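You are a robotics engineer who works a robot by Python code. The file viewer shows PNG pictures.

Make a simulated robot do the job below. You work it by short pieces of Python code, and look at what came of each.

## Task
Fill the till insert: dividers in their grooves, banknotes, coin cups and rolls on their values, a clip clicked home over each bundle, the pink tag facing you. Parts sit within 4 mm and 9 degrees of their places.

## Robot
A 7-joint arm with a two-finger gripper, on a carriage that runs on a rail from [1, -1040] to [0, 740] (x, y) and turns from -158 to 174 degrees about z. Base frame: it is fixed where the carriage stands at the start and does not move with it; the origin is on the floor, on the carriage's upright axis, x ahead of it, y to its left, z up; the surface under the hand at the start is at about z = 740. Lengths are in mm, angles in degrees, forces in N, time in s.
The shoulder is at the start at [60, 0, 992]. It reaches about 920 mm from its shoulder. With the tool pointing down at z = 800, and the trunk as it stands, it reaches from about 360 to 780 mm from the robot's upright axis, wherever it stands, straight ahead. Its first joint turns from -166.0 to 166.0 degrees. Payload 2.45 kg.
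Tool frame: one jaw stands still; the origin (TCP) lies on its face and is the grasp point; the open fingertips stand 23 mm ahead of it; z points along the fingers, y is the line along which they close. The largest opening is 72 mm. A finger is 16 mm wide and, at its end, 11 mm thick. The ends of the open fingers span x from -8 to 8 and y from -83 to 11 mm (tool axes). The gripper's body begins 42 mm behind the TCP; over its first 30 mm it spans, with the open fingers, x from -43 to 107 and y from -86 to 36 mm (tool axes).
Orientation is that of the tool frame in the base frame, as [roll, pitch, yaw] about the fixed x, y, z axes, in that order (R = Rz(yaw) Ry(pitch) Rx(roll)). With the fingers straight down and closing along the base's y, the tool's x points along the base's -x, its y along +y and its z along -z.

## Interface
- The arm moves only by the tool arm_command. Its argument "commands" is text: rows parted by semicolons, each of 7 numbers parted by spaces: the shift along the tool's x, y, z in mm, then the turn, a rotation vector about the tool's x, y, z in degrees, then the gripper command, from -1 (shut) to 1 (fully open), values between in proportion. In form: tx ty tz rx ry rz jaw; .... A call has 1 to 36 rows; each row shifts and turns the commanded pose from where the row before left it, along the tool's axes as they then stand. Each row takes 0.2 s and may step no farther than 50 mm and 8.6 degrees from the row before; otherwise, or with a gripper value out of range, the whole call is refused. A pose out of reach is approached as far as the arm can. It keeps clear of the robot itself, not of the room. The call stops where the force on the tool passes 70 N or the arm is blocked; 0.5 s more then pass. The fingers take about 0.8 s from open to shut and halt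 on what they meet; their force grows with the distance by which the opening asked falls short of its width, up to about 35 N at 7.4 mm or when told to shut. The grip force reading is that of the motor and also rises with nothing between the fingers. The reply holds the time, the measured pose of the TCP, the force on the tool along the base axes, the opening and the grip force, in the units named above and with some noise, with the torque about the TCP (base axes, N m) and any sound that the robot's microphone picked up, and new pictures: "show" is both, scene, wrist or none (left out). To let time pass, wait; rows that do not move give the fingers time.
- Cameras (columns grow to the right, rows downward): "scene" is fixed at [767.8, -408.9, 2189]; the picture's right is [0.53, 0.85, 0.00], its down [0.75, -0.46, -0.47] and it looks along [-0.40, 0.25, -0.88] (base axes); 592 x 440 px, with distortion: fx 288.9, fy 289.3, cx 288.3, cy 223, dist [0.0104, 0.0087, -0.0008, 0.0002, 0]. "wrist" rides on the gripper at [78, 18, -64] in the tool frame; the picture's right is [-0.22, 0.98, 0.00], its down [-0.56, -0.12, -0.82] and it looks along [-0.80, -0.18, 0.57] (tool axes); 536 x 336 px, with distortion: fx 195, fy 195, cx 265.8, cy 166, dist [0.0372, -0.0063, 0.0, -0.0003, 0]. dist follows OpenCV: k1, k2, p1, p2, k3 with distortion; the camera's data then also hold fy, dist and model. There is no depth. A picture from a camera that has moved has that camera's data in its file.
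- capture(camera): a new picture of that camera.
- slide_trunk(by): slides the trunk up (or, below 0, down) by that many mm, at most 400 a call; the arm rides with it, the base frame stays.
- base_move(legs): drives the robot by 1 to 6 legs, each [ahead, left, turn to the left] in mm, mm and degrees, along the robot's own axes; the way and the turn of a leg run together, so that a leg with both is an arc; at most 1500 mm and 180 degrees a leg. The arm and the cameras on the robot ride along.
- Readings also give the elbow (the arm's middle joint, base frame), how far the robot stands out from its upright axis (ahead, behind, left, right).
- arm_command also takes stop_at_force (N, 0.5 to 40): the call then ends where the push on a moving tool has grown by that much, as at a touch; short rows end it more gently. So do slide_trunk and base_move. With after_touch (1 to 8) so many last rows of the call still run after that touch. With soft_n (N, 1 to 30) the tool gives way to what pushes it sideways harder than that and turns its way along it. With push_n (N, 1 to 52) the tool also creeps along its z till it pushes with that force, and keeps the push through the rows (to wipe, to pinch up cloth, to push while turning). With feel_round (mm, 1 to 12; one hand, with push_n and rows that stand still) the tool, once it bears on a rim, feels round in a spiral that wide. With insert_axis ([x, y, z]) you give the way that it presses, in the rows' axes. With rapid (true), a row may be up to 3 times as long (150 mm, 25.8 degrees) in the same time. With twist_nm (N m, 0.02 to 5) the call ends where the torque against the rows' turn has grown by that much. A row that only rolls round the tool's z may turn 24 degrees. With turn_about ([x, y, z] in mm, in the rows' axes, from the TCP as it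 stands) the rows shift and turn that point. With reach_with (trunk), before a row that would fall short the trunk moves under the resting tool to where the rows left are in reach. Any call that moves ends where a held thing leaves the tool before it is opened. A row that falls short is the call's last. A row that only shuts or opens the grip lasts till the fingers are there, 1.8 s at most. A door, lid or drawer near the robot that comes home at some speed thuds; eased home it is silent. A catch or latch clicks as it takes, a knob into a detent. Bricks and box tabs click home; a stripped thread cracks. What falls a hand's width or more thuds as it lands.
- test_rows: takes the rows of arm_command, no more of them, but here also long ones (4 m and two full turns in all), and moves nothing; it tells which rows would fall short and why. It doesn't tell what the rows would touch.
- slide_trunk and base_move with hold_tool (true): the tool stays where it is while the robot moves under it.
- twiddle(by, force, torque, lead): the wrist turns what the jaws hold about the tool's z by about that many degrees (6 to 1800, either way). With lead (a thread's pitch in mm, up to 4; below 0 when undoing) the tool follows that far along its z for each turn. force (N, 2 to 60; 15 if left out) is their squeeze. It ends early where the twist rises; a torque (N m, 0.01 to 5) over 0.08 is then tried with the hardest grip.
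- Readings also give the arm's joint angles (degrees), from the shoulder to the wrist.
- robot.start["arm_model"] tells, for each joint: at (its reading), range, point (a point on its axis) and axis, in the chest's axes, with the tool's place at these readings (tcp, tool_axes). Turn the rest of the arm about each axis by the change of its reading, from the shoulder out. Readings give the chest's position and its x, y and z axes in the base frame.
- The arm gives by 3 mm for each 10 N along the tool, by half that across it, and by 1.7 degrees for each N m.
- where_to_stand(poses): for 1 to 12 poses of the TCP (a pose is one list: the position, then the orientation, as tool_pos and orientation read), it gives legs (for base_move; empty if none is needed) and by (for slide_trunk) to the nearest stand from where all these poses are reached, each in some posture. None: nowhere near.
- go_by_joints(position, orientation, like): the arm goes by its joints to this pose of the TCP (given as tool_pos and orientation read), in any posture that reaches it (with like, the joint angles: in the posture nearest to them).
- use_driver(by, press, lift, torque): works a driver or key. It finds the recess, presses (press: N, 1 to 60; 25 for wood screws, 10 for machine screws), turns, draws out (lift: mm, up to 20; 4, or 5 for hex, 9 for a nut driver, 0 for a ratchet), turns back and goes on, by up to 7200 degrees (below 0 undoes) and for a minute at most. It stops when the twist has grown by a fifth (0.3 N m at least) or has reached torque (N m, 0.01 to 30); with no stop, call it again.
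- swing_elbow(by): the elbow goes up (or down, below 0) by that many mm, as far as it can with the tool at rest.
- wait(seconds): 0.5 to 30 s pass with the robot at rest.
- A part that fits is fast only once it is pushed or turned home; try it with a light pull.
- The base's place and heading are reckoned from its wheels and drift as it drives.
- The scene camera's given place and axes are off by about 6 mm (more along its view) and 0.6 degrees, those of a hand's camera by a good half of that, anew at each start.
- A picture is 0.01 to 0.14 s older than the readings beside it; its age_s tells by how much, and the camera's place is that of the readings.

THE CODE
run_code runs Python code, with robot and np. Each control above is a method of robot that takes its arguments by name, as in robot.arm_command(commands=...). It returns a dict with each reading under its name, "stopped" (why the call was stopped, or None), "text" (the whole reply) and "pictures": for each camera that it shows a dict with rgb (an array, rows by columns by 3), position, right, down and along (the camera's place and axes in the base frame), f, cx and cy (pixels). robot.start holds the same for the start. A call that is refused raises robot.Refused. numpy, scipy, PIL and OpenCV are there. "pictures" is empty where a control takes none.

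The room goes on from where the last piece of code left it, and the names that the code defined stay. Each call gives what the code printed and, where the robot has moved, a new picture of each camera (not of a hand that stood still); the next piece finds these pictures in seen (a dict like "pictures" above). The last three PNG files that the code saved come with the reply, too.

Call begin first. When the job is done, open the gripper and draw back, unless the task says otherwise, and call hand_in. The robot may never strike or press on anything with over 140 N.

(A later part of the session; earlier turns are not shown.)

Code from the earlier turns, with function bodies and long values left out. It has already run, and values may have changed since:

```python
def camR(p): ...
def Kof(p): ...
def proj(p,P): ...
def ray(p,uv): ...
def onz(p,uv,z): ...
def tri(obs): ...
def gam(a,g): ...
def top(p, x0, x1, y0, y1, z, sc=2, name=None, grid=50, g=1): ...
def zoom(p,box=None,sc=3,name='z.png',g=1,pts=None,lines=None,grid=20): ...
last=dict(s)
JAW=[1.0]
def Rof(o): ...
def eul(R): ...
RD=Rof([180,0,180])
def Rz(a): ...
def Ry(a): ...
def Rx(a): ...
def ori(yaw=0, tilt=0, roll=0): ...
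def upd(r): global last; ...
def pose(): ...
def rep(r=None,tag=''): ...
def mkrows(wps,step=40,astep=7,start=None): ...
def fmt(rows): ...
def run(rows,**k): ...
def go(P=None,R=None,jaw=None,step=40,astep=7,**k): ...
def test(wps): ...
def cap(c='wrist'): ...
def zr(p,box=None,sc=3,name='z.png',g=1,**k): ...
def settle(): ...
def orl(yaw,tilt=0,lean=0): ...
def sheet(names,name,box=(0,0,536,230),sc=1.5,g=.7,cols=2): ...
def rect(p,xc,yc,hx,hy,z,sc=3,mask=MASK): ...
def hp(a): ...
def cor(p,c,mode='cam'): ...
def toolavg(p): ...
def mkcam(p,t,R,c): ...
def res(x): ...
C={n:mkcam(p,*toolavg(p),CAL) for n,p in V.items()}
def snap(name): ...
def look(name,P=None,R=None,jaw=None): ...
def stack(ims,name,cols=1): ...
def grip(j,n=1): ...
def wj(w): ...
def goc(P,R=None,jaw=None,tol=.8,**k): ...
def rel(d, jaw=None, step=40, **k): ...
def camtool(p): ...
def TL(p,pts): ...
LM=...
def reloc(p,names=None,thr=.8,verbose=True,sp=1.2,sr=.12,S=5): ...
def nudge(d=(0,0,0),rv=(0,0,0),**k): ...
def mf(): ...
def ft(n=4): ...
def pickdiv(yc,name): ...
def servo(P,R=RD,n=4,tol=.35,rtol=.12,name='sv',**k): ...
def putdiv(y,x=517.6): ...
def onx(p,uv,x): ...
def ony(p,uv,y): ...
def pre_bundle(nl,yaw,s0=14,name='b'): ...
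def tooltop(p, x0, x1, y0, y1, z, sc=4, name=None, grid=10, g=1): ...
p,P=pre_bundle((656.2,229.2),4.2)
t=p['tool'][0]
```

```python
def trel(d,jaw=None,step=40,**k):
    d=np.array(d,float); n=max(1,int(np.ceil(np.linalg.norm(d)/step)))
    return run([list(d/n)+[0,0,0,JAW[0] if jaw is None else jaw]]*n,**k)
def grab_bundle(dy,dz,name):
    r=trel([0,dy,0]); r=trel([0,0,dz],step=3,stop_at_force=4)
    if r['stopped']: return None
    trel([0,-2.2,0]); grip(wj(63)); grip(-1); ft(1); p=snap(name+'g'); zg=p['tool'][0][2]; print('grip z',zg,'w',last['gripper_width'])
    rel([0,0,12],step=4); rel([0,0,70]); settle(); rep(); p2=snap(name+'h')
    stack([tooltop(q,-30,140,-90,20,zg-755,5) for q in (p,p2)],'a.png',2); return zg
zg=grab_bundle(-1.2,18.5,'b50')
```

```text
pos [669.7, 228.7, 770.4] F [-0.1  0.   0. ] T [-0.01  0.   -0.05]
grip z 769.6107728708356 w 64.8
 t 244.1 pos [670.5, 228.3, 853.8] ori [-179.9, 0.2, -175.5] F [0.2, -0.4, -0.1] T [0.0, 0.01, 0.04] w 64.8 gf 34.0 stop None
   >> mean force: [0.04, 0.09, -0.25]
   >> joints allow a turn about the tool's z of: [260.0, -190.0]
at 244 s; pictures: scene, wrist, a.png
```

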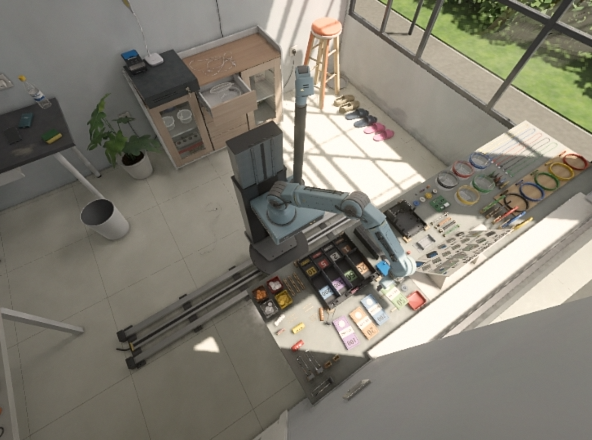

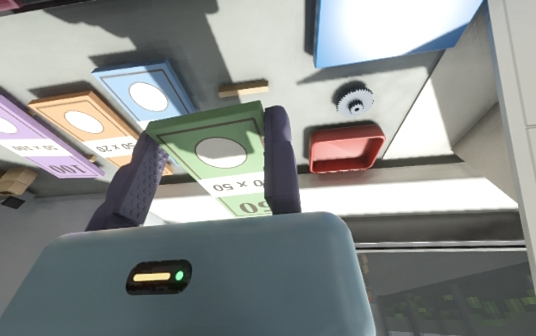

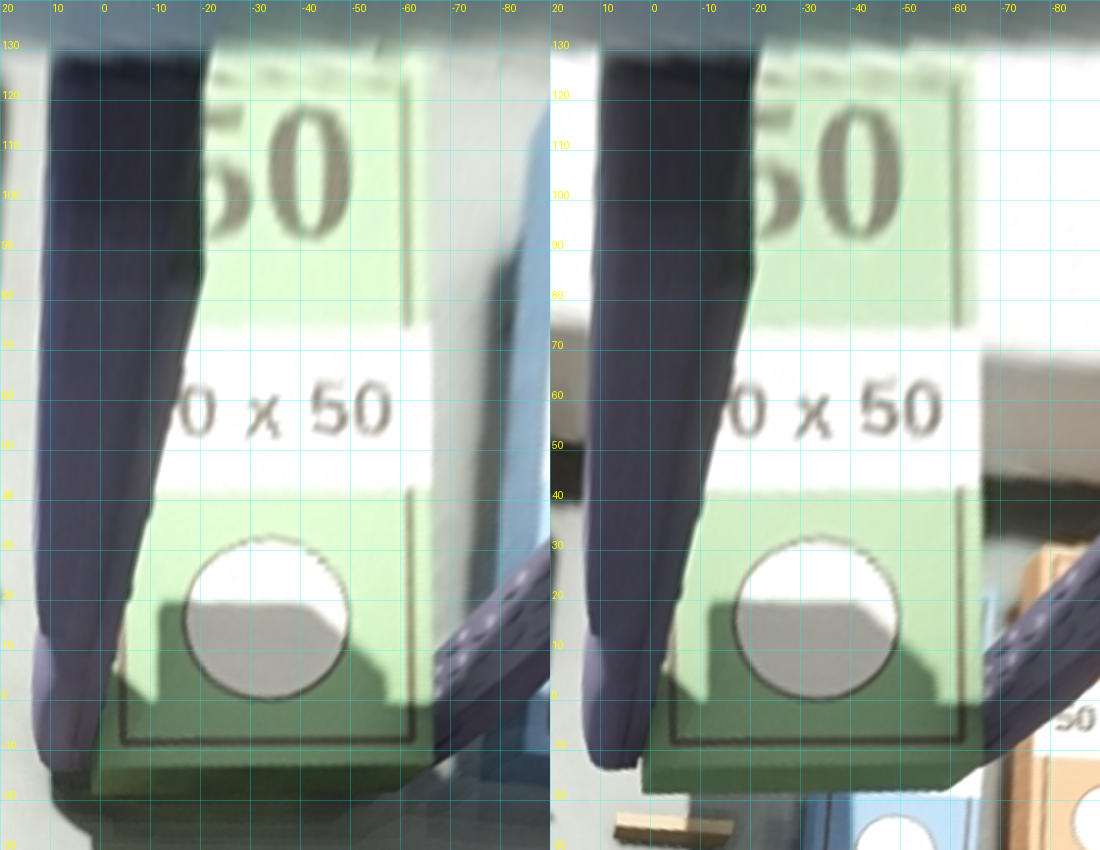

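```python
def bundle_pose(yc,far=126.5,zb=21.5,ycen=-32.7,th=23.5,xf=586,dyaw=0):
    R=ori(-dyaw,th); off=R@np.array([-far,ycen,zb]); return np.array([xf,yc,747.2])-off,R
def over_bay(yc,**k):
    P,R=bundle_pose(yc,**k); print(np.round(P,1))
    p0,_=pose(); go([p0[0]-60,p0[1],885],ori(0,0)); go(P+[0,0,65],R); go(P+[0,0,48],R); settle()
    q=reloc(snap('sv')); return P,R,q
def box(p,t,R,x,y,z):
    c=lambda i,j,k:t+R@np.array([x[i],y[j],z[k]],float)
    return [[c(0,0,k),c(1,0,k),c(1,1,k),c(0,1,k),c(0,0,k)] for k in(0,1)]+[[c(i,j,0),c(i,j,1)] for i in(0,1) for j in(0,1)]
P,R,q=over_bay(119.2,dyaw=.3)
zoom(q,(60,0,460,230),3.5,'a.png',g=.7,lines=box(q,*q['tool'],(13.5,-126.5),(.5,-65.5),(14,21.5)))
```

```text
[478.7 152.5 817.4]
reloc [('20', 0.99, [-0.0, -0.0]), ('5', 1.0, [-0.0, 0.0]), ('10', 0.99, [-0.0, 0.0])] 
  d [-0.11 -0.75  0.18 -0.02  0.01  0.02] tool [478.06 152.26 864.51] rot [-0.22 23.47 -0.39]
at 248 s; pictures: scene, wrist, a.png
```

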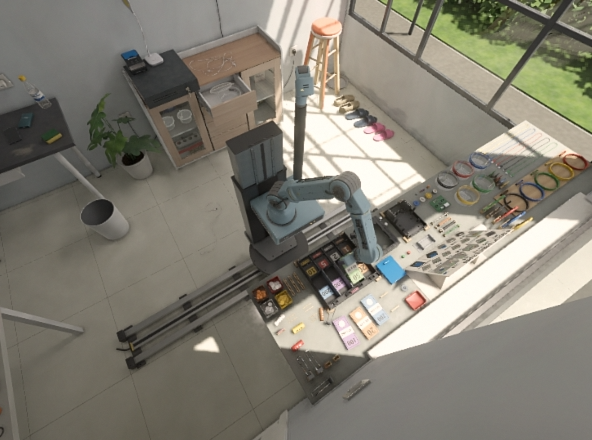

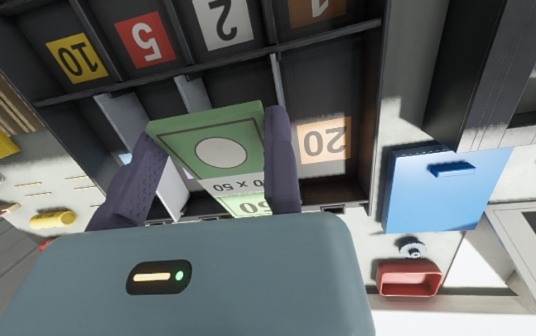

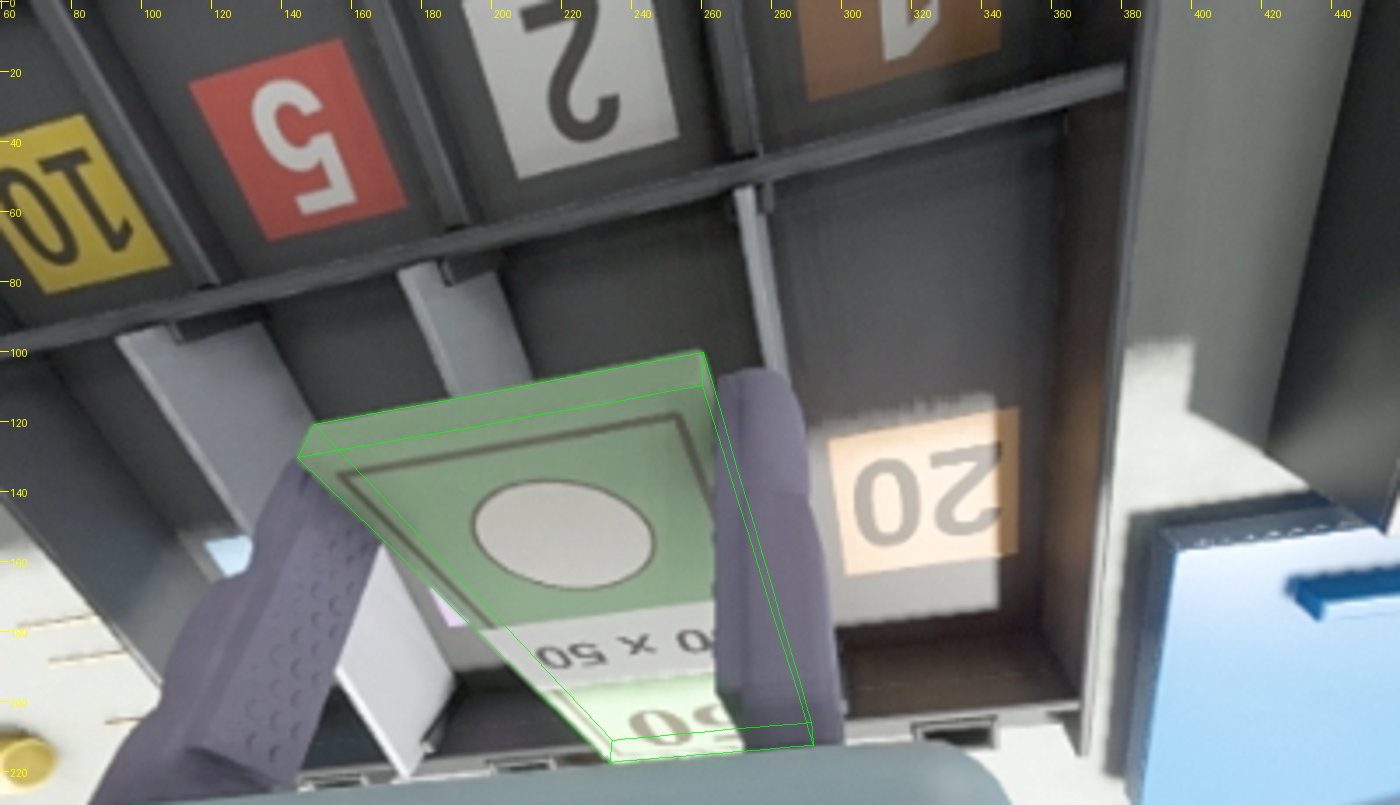

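```python
def lower_bundle(P,q):
    e=P-q['tool'][0]; rel([e[0],e[1],-5]); r=rel([0,0,e[2]+5+4],step=5,stop_at_force=4)
    if r['stopped']: return False
    settle(); q=reloc(snap('sv')); e=P-q['tool'][0]; print('err',np.round(e,1))
    nudge((e[0],e[1],e[2]+1)); F,T=ft(1)
    for i in range(2):
        if T[1]<-.07 or F[2]>1.2: break
        nudge((0,0,-.8)); F,T=ft(1)
    q=reloc(snap('sv')); return True
ok=lower_bundle(P,q)
```

```text
reloc [('20', 0.99, [0.0, -0.1]), ('5', 0.99, [0.0, 0.1]), ('10', 0.99, [-0.0, 0.0])] 
  d [ 0.63  0.12 -0.62 -0.01  0.    0.05] tool [479.5  150.86 821.23] rot [-0.2  23.5  -0.38]
err [-0.8  1.6 -3.9]
  pos [478.7, 152.1, 818.4] F [ 0.1 -0.1 -0.5] T [0.02 0.06 0.  ]
  pos [478.8, 152.5, 818.1] F [-0.3  0.4  0.6] T [ 0.01  0.04 -0.03]
  pos [479.8, 151.4, 819.0] F [-1.5  0.3  2.6] T [ 0.02  0.07 -0.01]
reloc [('20', 0.99, [-0.0, -0.0]), ('5', 0.99, [0.0, 0.0])] 
  d [ 0.83  0.08 -0.99  0.01 -0.01  0.02] tool [479.83 151.78 817.17] rot [-0.17 23.53 -0.34]
at 254 s; pictures: scene, wrist
```

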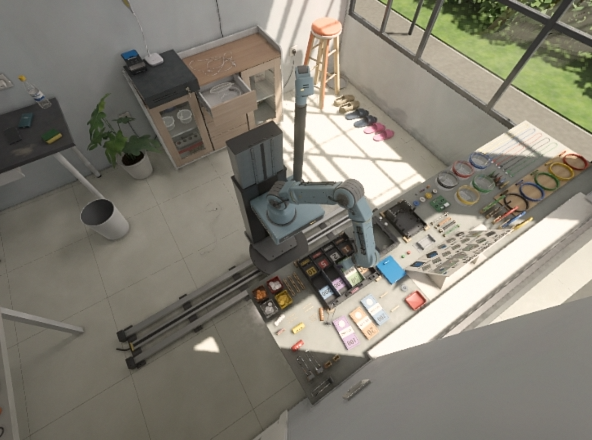

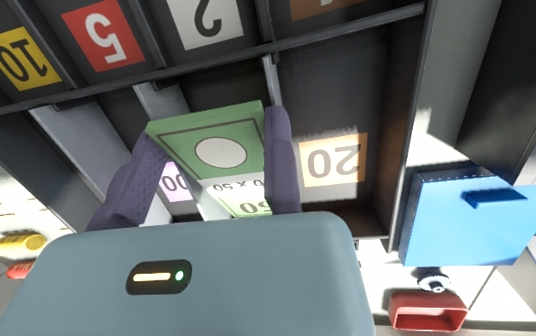

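```python
nudge((-.5,0.3,1.2)); ft(1); r=grip(1); settle(); rep(r); rel([0,0,40])
p=reloc(look('b50done',[480,140,880],ori(0,25)))
top(p,425,625,60,250,754.5,5,'a.png',10,.8)
```

```text
pos [479.7, 152.8, 818.0] F [0.3 0.4 0.7] T [ 0.05  0.01 -0.01]
 t 255.0 pos [479.7, 152.7, 818.1] ori [-179.8, -23.4, 179.5] F [-0.3, 0.6, -0.1] T [-0.04, -0.01, 0.01] w 71.9 gf 0.1 stop None
   >> mean force: [-0.28, 0.09, 0.4]
   >> joints allow a turn about the tool's z of: [290.0, -210.0]
b50done t 257.3 pos [479.0, 140.3, 880.4] ori [180.0, -25.0, -179.8] F [0.4, 0.3, 0.7] T [-0.03, -0.01, -0.03] w 71.9 gf 0.1 stop None
   >> mean force: [-0.09, -0.1, -0.07]
   >> joints allow a turn about the tool's z of: [290.0, -200.0]
reloc [('20', 0.99, [-0.0, -0.0]), ('100', 0.98, [0.0, 0.0]), ('5', 0.99, [0.0, -0.0]), ('10', 0.99, [0.0, -0.0]), ('100b', 0.98, [-0.0, 0.1])] 
  d [ 0.13  0.64 -0.05  0.01 -0.01  0.01] tool [478.66 140.41 879.59] rot [ 0.03 24.94  0.21]
at 257 s; pictures: scene, wrist, a.png
```

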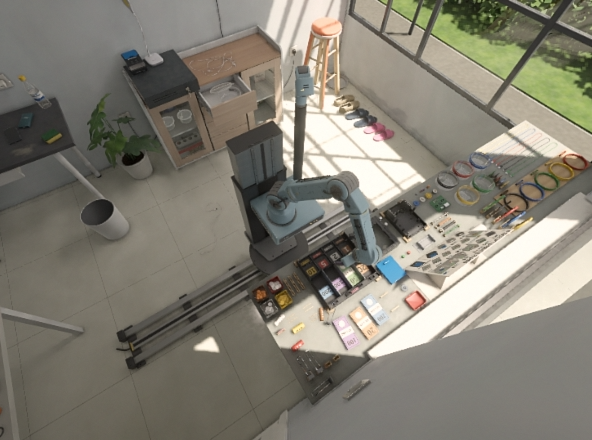

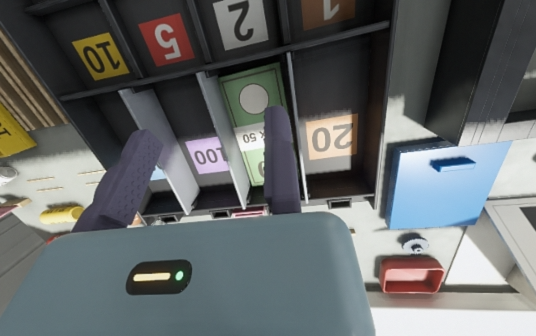

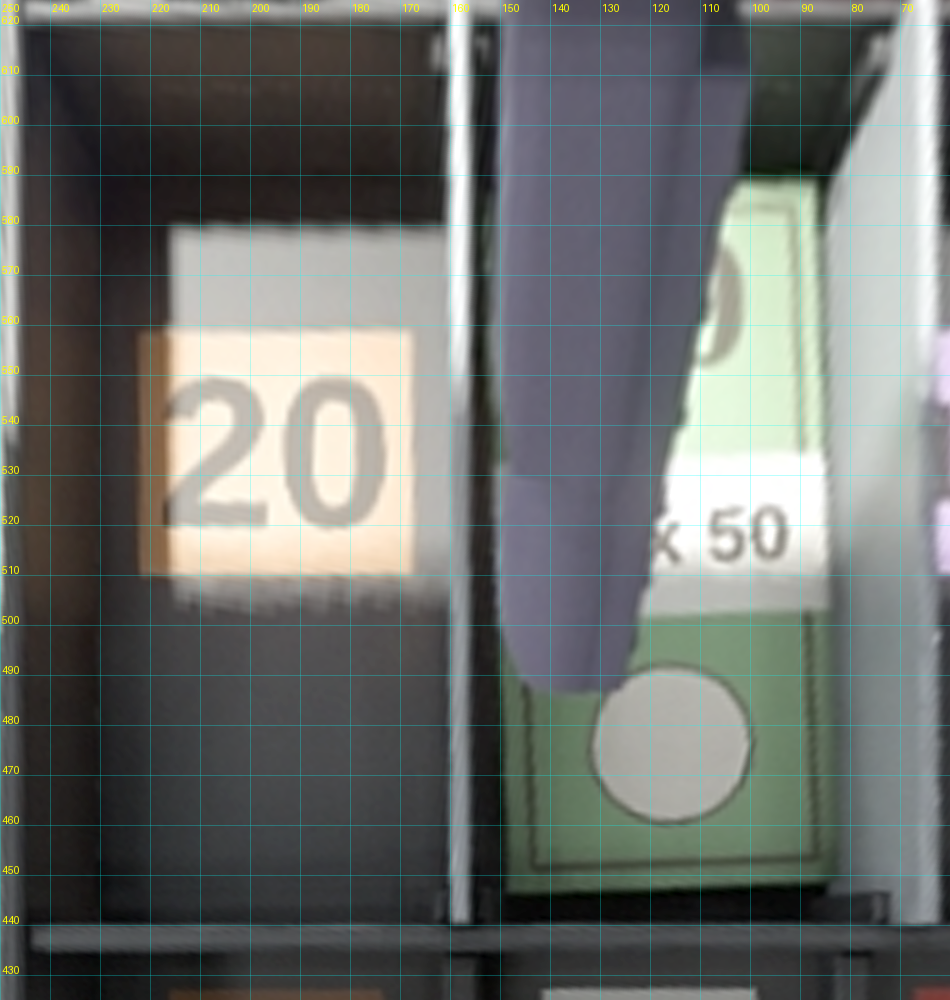

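```python
p,P=pre_bundle((665.8,147),0.1)
t=p['tool'][0]; tooltop(p,-40,140,-100,30,t[2]-755,5,'a.png')
```

```text
target [679.8 149.3   0. ] tool [680.2 149.9 790.7]
at 260 s; pictures: scene, wrist, a.png
```

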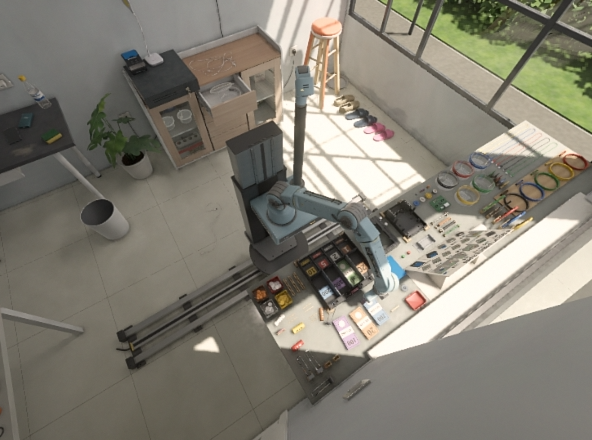

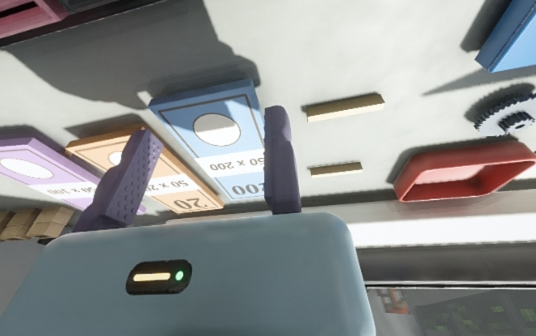

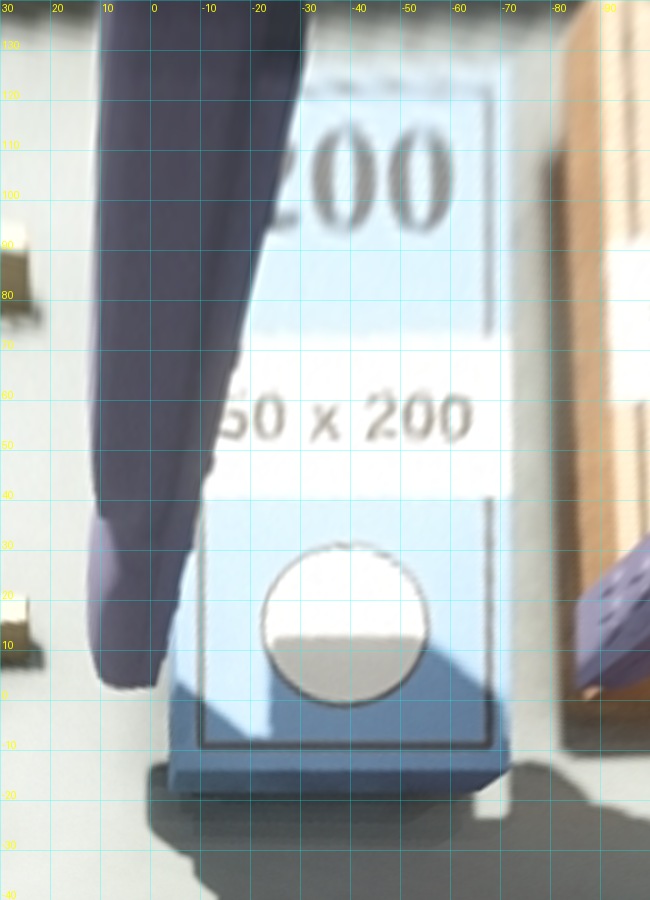

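```python
zg=grab_bundle(-3.2,21.2,'b200')
if zg:
    P,R,q=over_bay(-33.6+1,far=126,dyaw=.3,th=24)
    zoom(q,(60,0,460,230),3.5,'b.png',g=.7,lines=box(q,*q['tool'],(14,-126),(.5,-65.5),(14,21.5)))
```

```text
pos [681.0, 145.8, 772.3] F [-0.5  0.4  0.2] T [0.02 0.01 0.01]
grip z 771.5177480670036 w 64.8
 t 268.0 pos [681.4, 145.1, 853.9] ori [179.9, 0.3, -179.8] F [0.3, -0.8, 0.2] T [-0.03, 0.05, -0.02] w 64.8 gf 34.0 stop None
   >> mean force: [0.16, 0.01, -0.44]
   >> joints allow a turn about the tool's z of: [260.0, -190.0]
[479.8   0.7 818.1]
reloc [('100', 0.93, [-0.0, 0.1]), ('s2', 0.86, [0.1, -0.5]), ('100b', 0.93, [-0.1, 0.1])] 
  d [ 0.11 -0.04 -0.59 -0.05  0.01  0.08] tool [479.96  -0.82 864.57] rot [-0.17 23.98 -0.34]
at 272 s; pictures: scene, wrist, a.png, b.png
```

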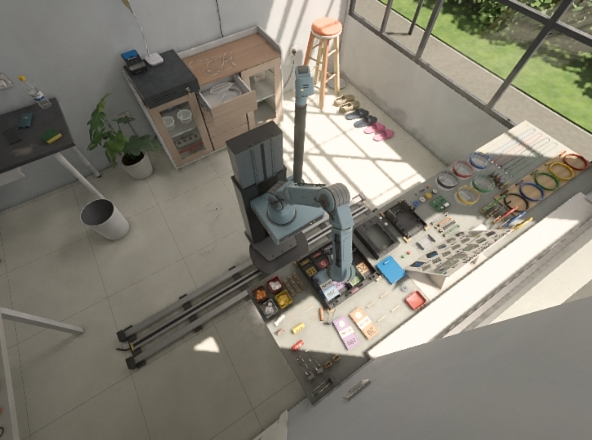

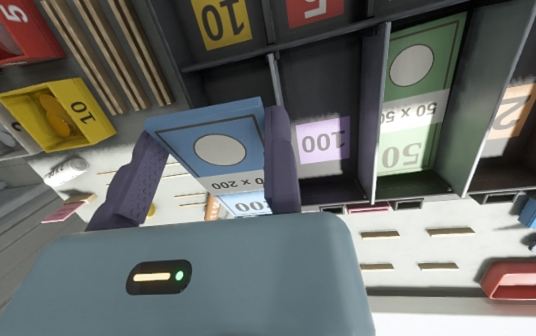

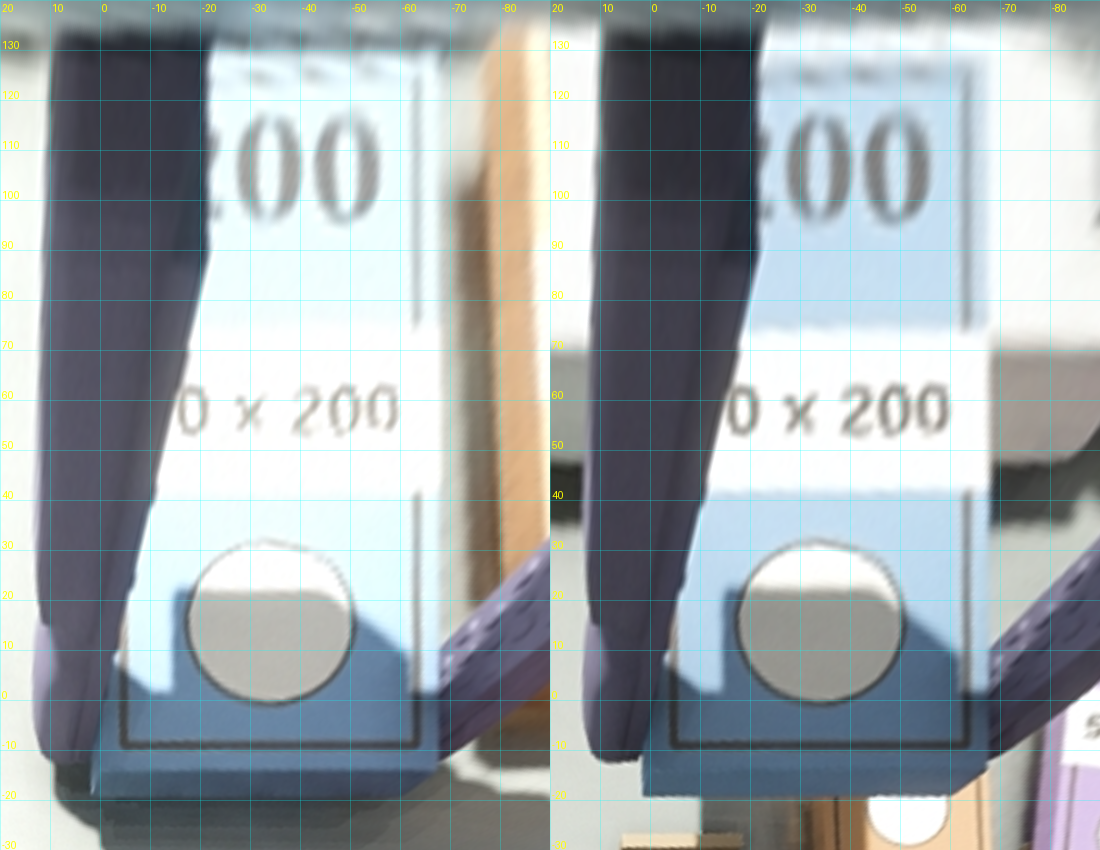

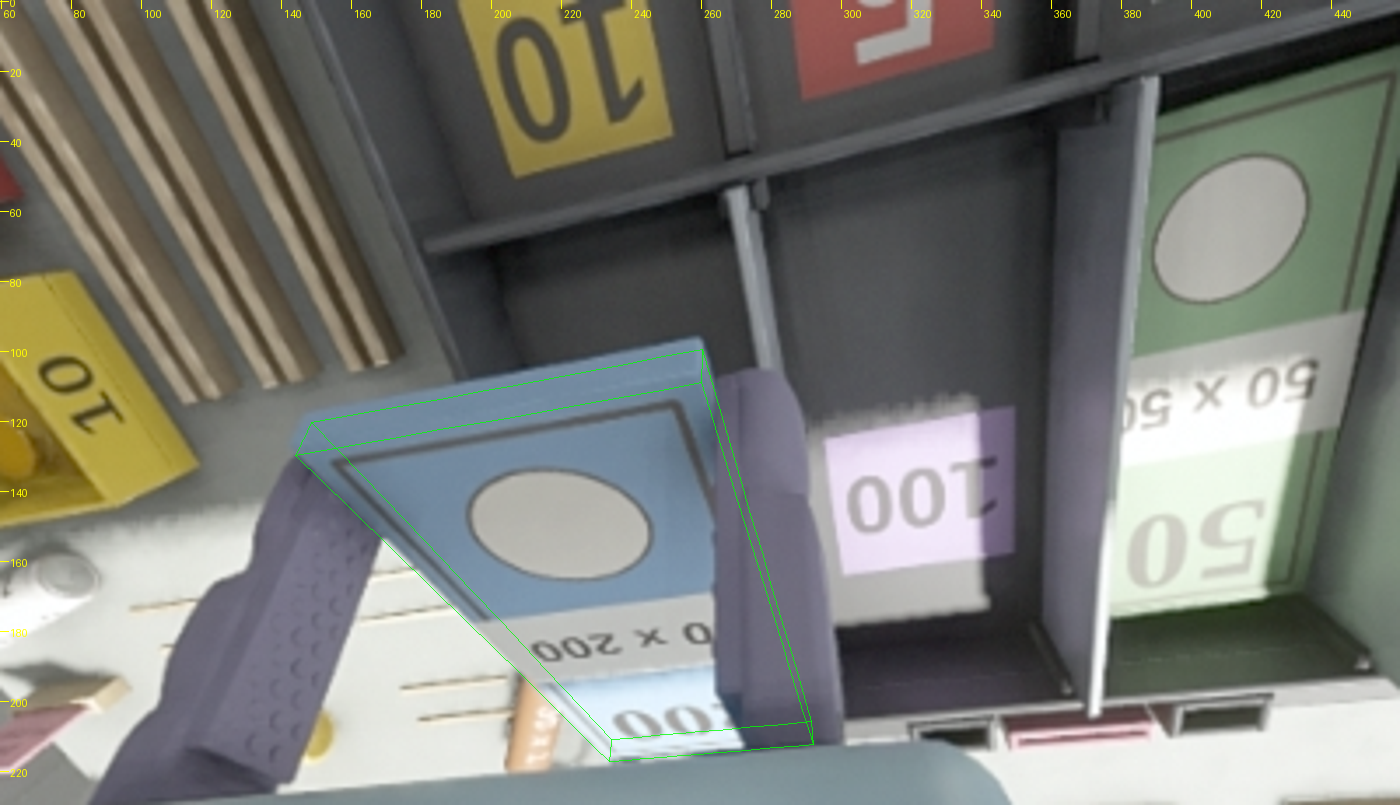

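```python
def release_bundle(name,y):
    r=grip(1); settle(); rep(r); rel([0,0,40]); p=reloc(look(name,[480,y,880],ori(0,25))); return p
P=P+[1.3,.6,.8]
if lower_bundle(P,q):
    nudge((0,0,.6)); p=release_bundle('b200done',-70); top(p,425,625,-90,100,754.5,5,'a.png',10,.8)
```

```text
reloc [('100', 0.93, [-0.0, 0.2]), ('s2', 0.85, [0.1, -0.5]), ('100b', 0.94, [-0.0, 0.2])] 
  d [ 0.59  0.47 -0.55 -0.06  0.01  0.11] tool [481.68   1.98 821.09] rot [-0.22 24.02 -0.32]
err [-0.6 -0.7 -2.2]
  pos [481.7, 1.2, 821.1] F [ 0.2 -0.5 -0.2] T [-0.01  0.02  0.01]
  pos [480.8, 1.5, 819.3] F [-0.   0.2 -0.5] T [-0.01  0.02  0.02]
  pos [481.3, 1.9, 820.9] F [ 0.  -0.  -0.5] T [-0.02  0.02  0.  ]
reloc [('100', 0.93, [-0.1, 0.1]), ('s2', 0.85, [0.2, -0.6]), ('100b', 0.93, [-0.1, 0.2])] 
  d [ 0.04 -0.56 -0.9  -0.08  0.01  0.12] tool [481.04   1.2  818.74] rot [-0.22 24.01 -0.35]
 t 278.3 pos [481.3, 1.9, 820.9] ori [-179.8, -24.0, 179.5] F [0.6, -0.4, 0.4] T [-0.02, 0.01, -0.03] w 72.0 gf 0.0 stop None
   >> mean force: [-0.04, 0.48, -0.17]
   >> joints allow a turn about the tool's z of: [310.0, -190.0]
b200done t 280.9 pos [479.9, -70.1, 880.4] ori [179.8, -24.7, -180.0] F [0.2, 0.9, -0.8] T [0.01, 0.0, -0.01] w 72.0 gf 0.0 stop None
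   >> mean force: [-0.27, -0.01, 0.01]
   >> joints allow a turn about the tool's z of: [320.0, -180.0]
reloc [('s2', 0.88, [0.1, -0.2]), ('pk', 0.91, [-0.1, -0.1]), ('100b', 0.9, [-0.0, 0.5])] 
  d [ 0.41  0.21 -0.25 -0.02 -0.01  0.05] tool [479.19 -70.   879.9 ] rot [ 0.17 24.69  0.08]
at 281 s; pictures: scene, wrist, a.png
```

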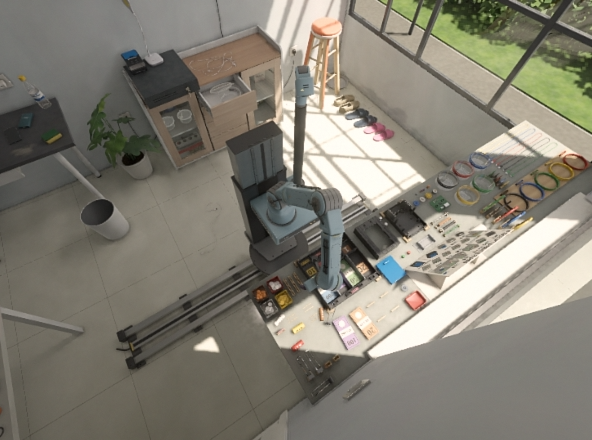

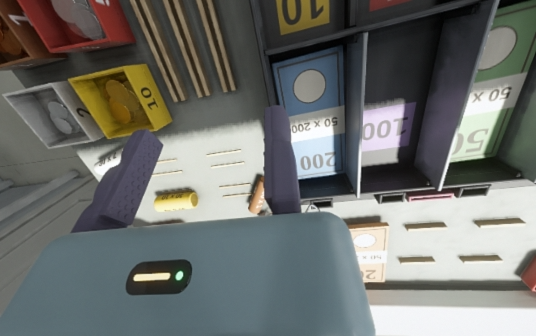

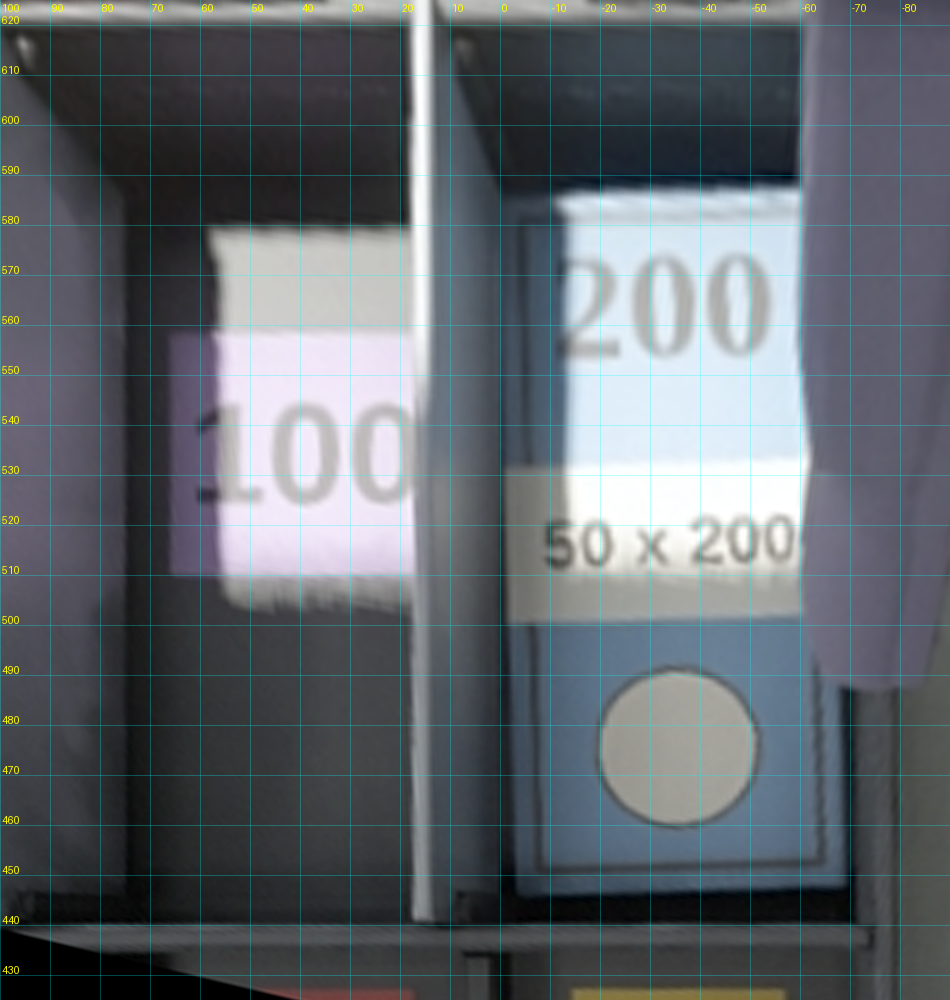

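```python
LM.pop('s2');LM.pop('pk')
p,P=pre_bundle((684.8,59.3),1.6)
t=p['tool'][0]; print(t); tooltop(p,-40,140,-100,30,t[2]-755,5,'a.png')
```

```text
target [698.7  62.    0. ] tool [699.6  62.5 789.5]
[699.59430755  62.53693034 789.46053336]
at 284 s; pictures: scene, wrist, a.png
```

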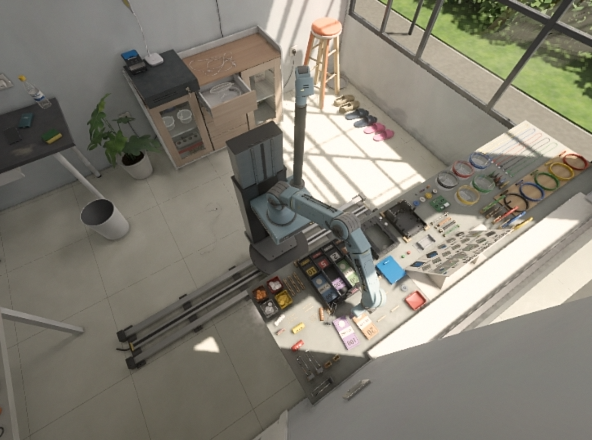

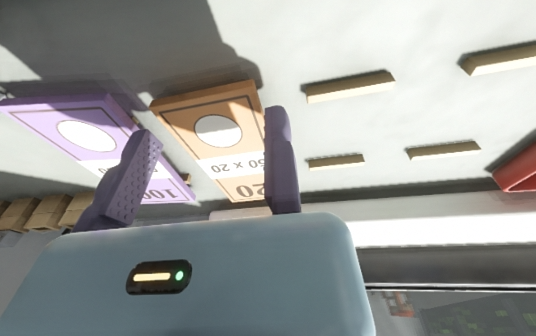

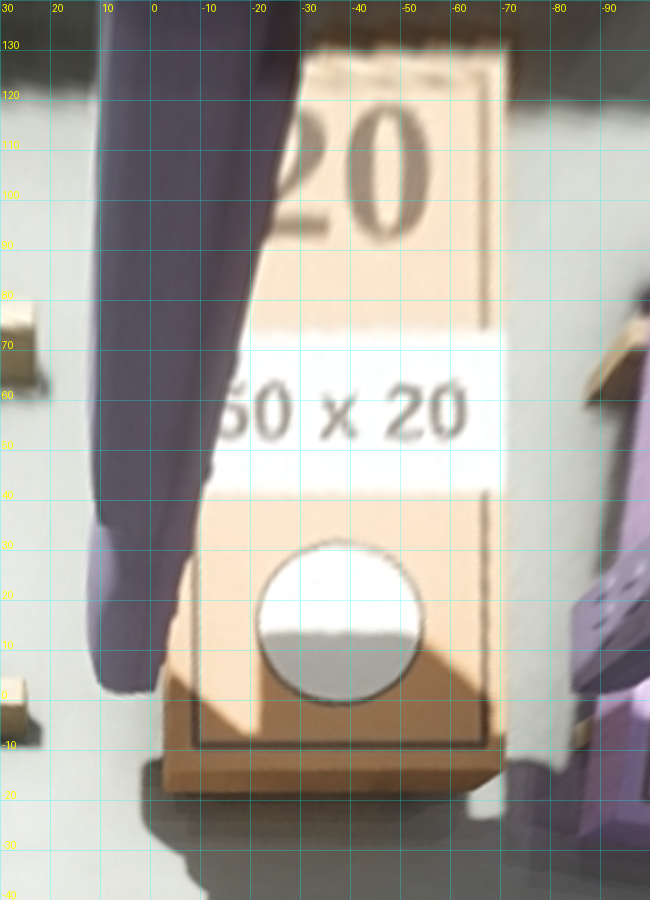

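```python
zg=grab_bundle(-2.0,20.5,'b20')
if zg:
    P,R,q=over_bay(195.6+1.3,far=126,dyaw=0,th=24)
    zoom(q,(60,0,460,230),3.5,'b.png',g=.7,lines=box(q,*q['tool'],(14,-126),(.5,-65.5),(14,21.5)))
```

```text
pos [699.9, 59.5, 768.9] F [-0.  -0.4  0.3] T [ 0.   -0.04 -0.02]
grip z 767.3535590064863 w 64.9
 t 291.4 pos [701.7, 59.5, 851.1] ori [179.8, -0.3, -178.3] F [-0.3, -0.3, 0.0] T [0.04, 0.05, -0.02] w 64.9 gf 33.0 stop None
   >> mean force: [-0.13, -0.36, -0.69]
   >> joints allow a turn about the tool's z of: [270.0, -170.0]
[479.6 229.6 818.1]
reloc [('2', 0.99, [-0.0, -0.1]), ('5', 0.99, [0.0, 0.1])] 
  d [ 0.27  0.1  -0.09  0.01 -0.01  0.03] tool [479.56 228.44 864.52] rot [ 0.13 23.91 -0.04]
at 295 s; pictures: scene, wrist, a.png, b.png
```

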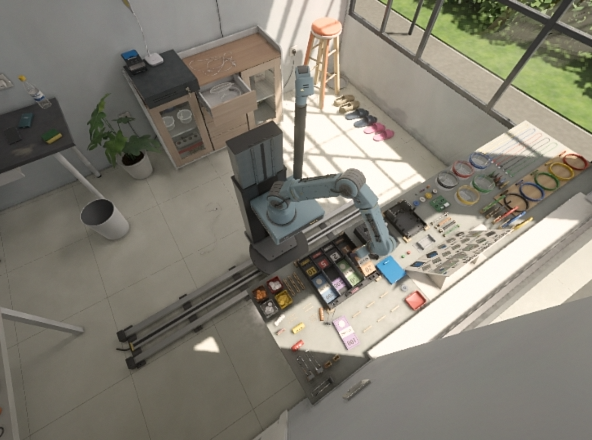

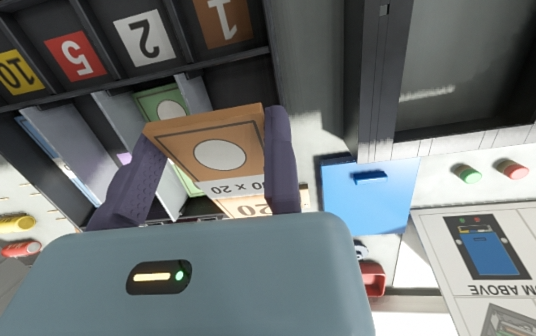

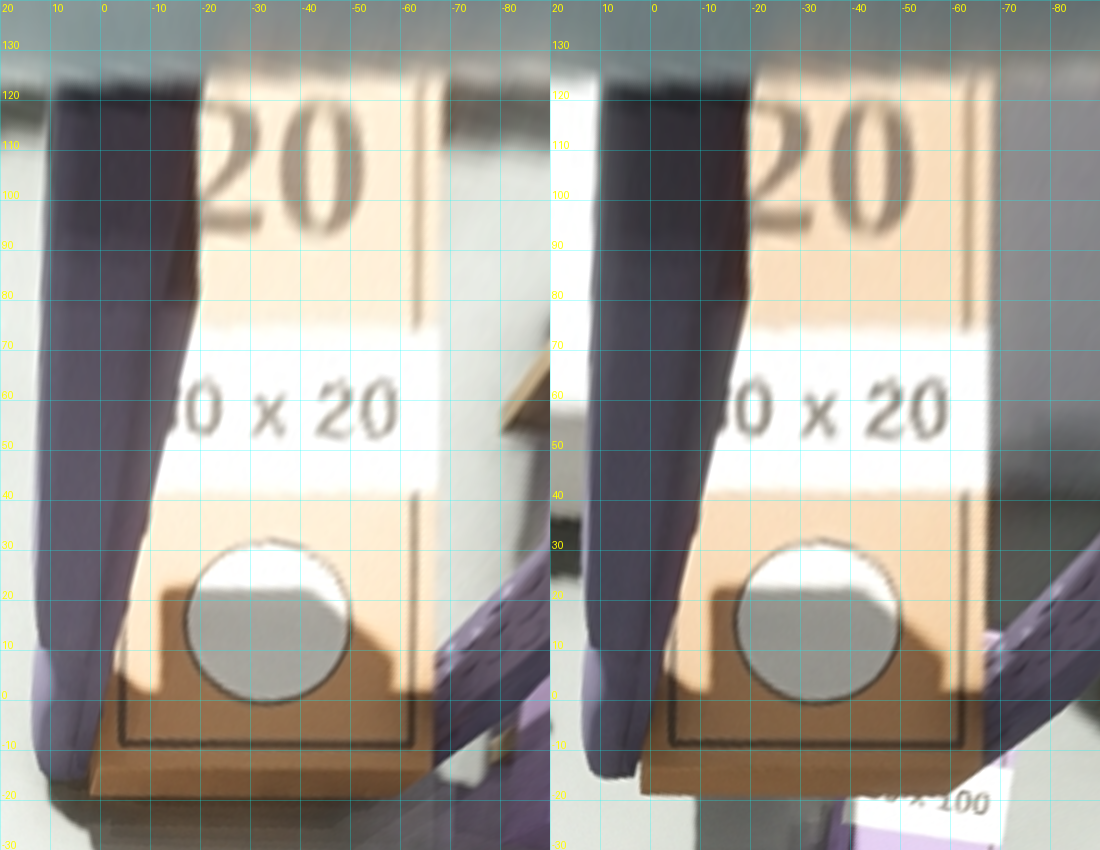

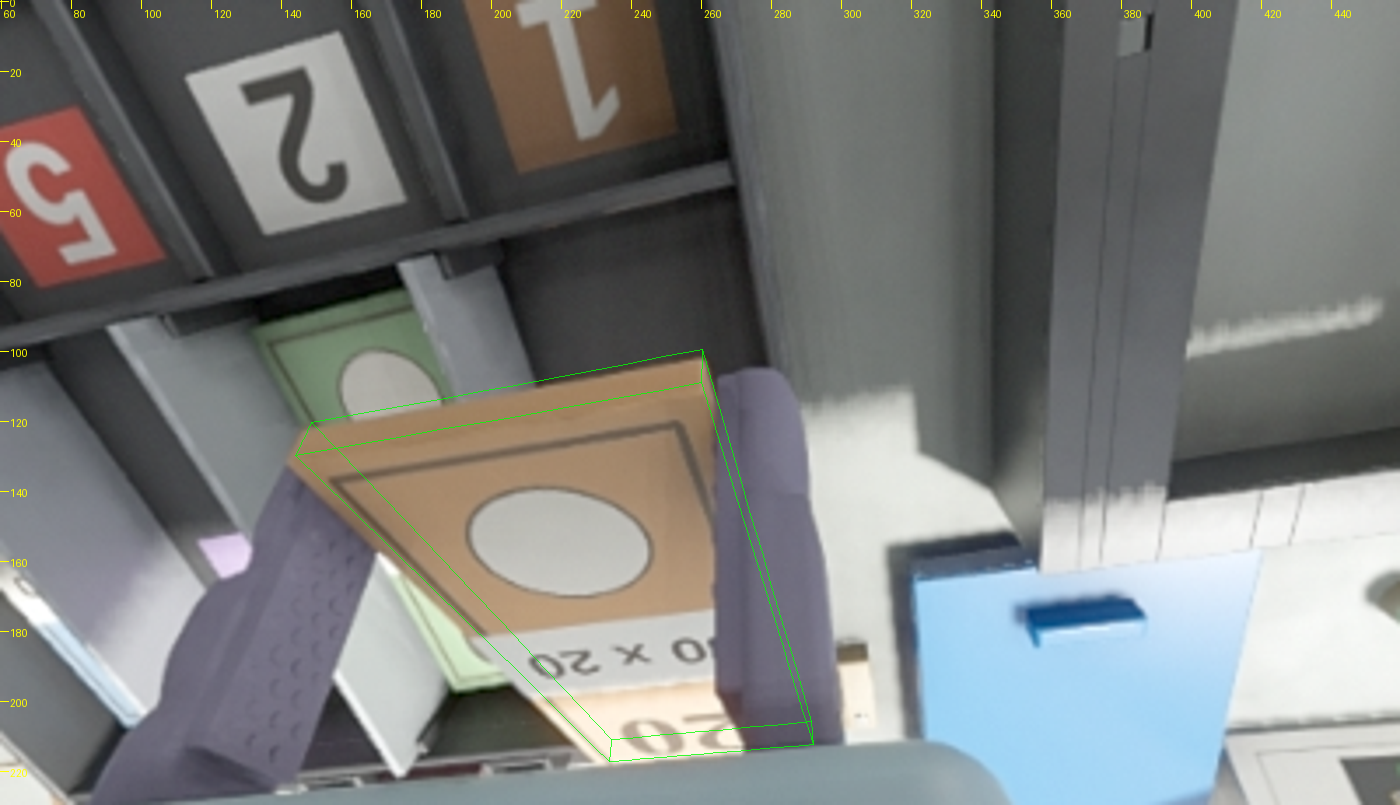

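```python
P,R=bundle_pose(195.6+1.0,far=125,zb=18.7,ycen=-34,th=25.3,dyaw=-.6); print(P)
go(P+[0,0,48],R); settle(); q=reloc(snap('sv'))
if lower_bundle(P,q):
    nudge((0,0,.6)); p=release_bundle('b20done',150); top(p,425,625,80,260,754.5,5,'a.png',10,.8)
```

```text
[480.63099092 229.49840232 817.5260766 ]
reloc [('2', 1.0, [-0.0, -0.1]), ('5', 0.99, [0.0, 0.1])] 
  d [ 0.63 -0.14  0.05 -0.   -0.01  0.05] tool [480.97 229.22 864.11] rot [ 0.2  25.18  0.4 ]
reloc [('2', 1.0, [0.0, -0.0]), ('5', 0.99, [0.0, 0.0])] 
  d [ 0.2   0.63 -0.52  0.02 -0.01  0.01] tool [480.98 228.45 821.57] rot [ 0.13 25.17  0.46]
err [-0.3  1.  -4. ]
  pos [481.3, 229.9, 818.4] F [ 0.4  0.1 -0.5] T [ 0.02  0.01 -0.02]
  pos [481.3, 229.8, 818.5] F [ 0.   0.  -0.7] T [-0.01  0.03  0.01]
  pos [481.3, 230.5, 819.2] F [-0.1  0.  -0.1] T [ 0.02  0.02 -0.02]
reloc [('2', 0.99, [0.0, -0.0])] 
  d [-0.29  0.34 -0.21  0.01  0.   -0.01] tool [480.84 230.52 818.39] rot [ 0.21 25.13  0.38]
 t 303.0 pos [481.5, 230.5, 819.6] ori [179.8, -25.2, -179.6] F [0.8, -0.3, 0.8] T [-0.02, -0.01, 0.01] w 72.0 gf 0.2 stop None
   >> mean force: [-0.17, 0.96, 0.53]
   >> joints allow a turn about the tool's z of: [280.0, -210.0]
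b20done t 305.7 pos [479.3, 149.6, 879.8] ori [-179.8, -25.3, -179.7] F [0.8, -1.0, 0.1] T [-0.01, 0.01, -0.01] w 72.0 gf 0.2 stop None
   >> mean force: [-0.16, 0.2, -0.13]
   >> joints allow a turn about the tool's z of: [290.0, -200.0]
reloc [('100', 0.98, [0.1, 0.0]), ('5', 0.99, [-0.0, -0.0]), ('10', 0.99, [-0.0, -0.0]), ('100b', 0.98, [0.0, 0.0])] 
  d [0.15 1.17 0.16 0.01 0.   0.01] tool [480.21 150.19 879.03] rot [-0.27 25.26  0.35]
at 306 s; pictures: scene, wrist, a.png
```

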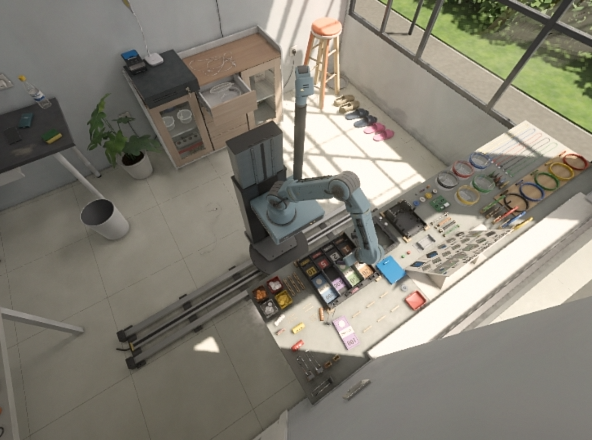

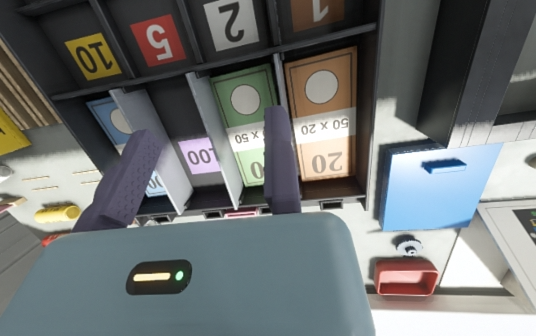

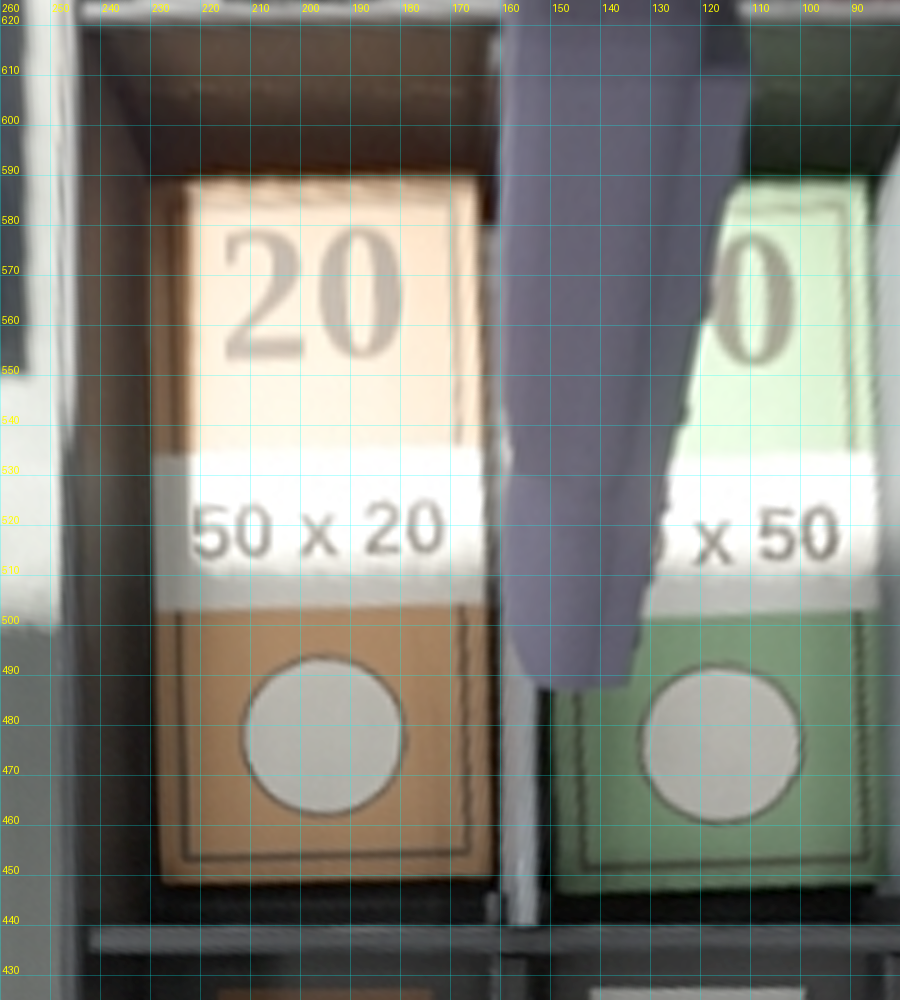

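```python
for a,b,c in [((202.75,140.25),(278.5,68.5),None),((235.25,134.75),(309.5,61.8),None),((238.25,153.75),(310.8,81.2),None),((206.25,158.5),(281.8,86.8),None)]:
    X,e=tri([(C['h'],a),(C['f'],b)]); print(np.round(X,1),e)
print(tri([(C['h'],(202.75,140.25)),(C['f'],(278.5,68.5)),(C['j'],(376.5,90.75))]))
print(tri([(C['h'],(206.25,158.5)),(C['f'],(281.8,86.8)),(C['j'],(360.75,93.25))]))
go([600,-60,880],ori(0,20))
look('c1',[640,-150,830],ori(20,20))
look('c2',[650,-110,830],ori(60,10))
go([660,-100,870],ori(0,10)); go([660,-100,870],ori(-70,10))
look('c3',[620,-110,835],ori(-70,25))
look('c4',[690,-140,830],ori(-130,15))
stack([zoom(C[n],(200,0,480,210),2.8,None,g=1) for n in ['c1','c2','c3']]+[zoom(C['c4'],(100,0,380,210),2.8,None,g=1)],'a.png',2)
```

```text
[ 810.8 -257.5  793.4] [[-0.1, -0.1], [0.0, 0.1]]
[ 810.6 -283.3  795.4] [[0.3, 0.4], [-0.2, -0.4]]
[ 796.6 -282.7  793.9] [[0.8, 1.1], [-0.6, -1.0]]
[ 796.7 -257.9  794.1] [[0.6, 0.8], [-0.4, -0.8]]
(array([ 810.56981086, -258.03785342,  794.477959  ]), [[-0.0, 0.3], [0.6, 0.0], [0.8, -0.5]])
(array([ 796.63820636, -258.26303619,  795.17276668]), [[0.4, 1.0], [-0.1, -0.9], [0.1, -0.3]])
c1 t 309.0 pos [641.0, -149.3, 829.4] ori [-179.8, -20.0, -160.0] F [0.3, 0.0, -0.5] T [-0.03, 0.01, 0.01] w 72.0 gf 0.1 stop None
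   >> mean force: [0.02, 0.04, -0.19]
   >> joints allow a turn about the tool's z of: [310.0, -130.0]
c2 t 311.1 pos [651.8, -110.7, 829.2] ori [179.9, -9.9, -120.1] F [0.5, -0.2, 0.4] T [0.01, -0.04, 0.01] w 72.0 gf 0.1 stop None
   >> mean force: [0.07, 0.13, 0.09]
   >> joints allow a turn about the tool's z of: [350.0, -110.0]
c3 t 317.1 pos [619.7, -109.3, 836.3] ori [179.9, -24.6, 110.2] F [0.5, 0.3, 0.6] T [0.0, 0.03, 0.0] w 72.0 gf 0.0 stop None
   >> mean force: [-0.2, 0.26, -0.12]
   >> joints allow a turn about the tool's z of: [230.0, -230.0]
c4 t 320.0 pos [689.4, -141.5, 828.4] ori [-179.9, -15.1, 49.9] F [-0.6, 0.1, 0.3] T [-0.02, -0.02, 0.02] w 72.0 gf 0.1 stop None
   >> mean force: [-0.05, -0.07, 0.31]
   >> joints allow a turn about the tool's z of: [140.0, -290.0]
at 320 s; pictures: scene, wrist, a.png
```

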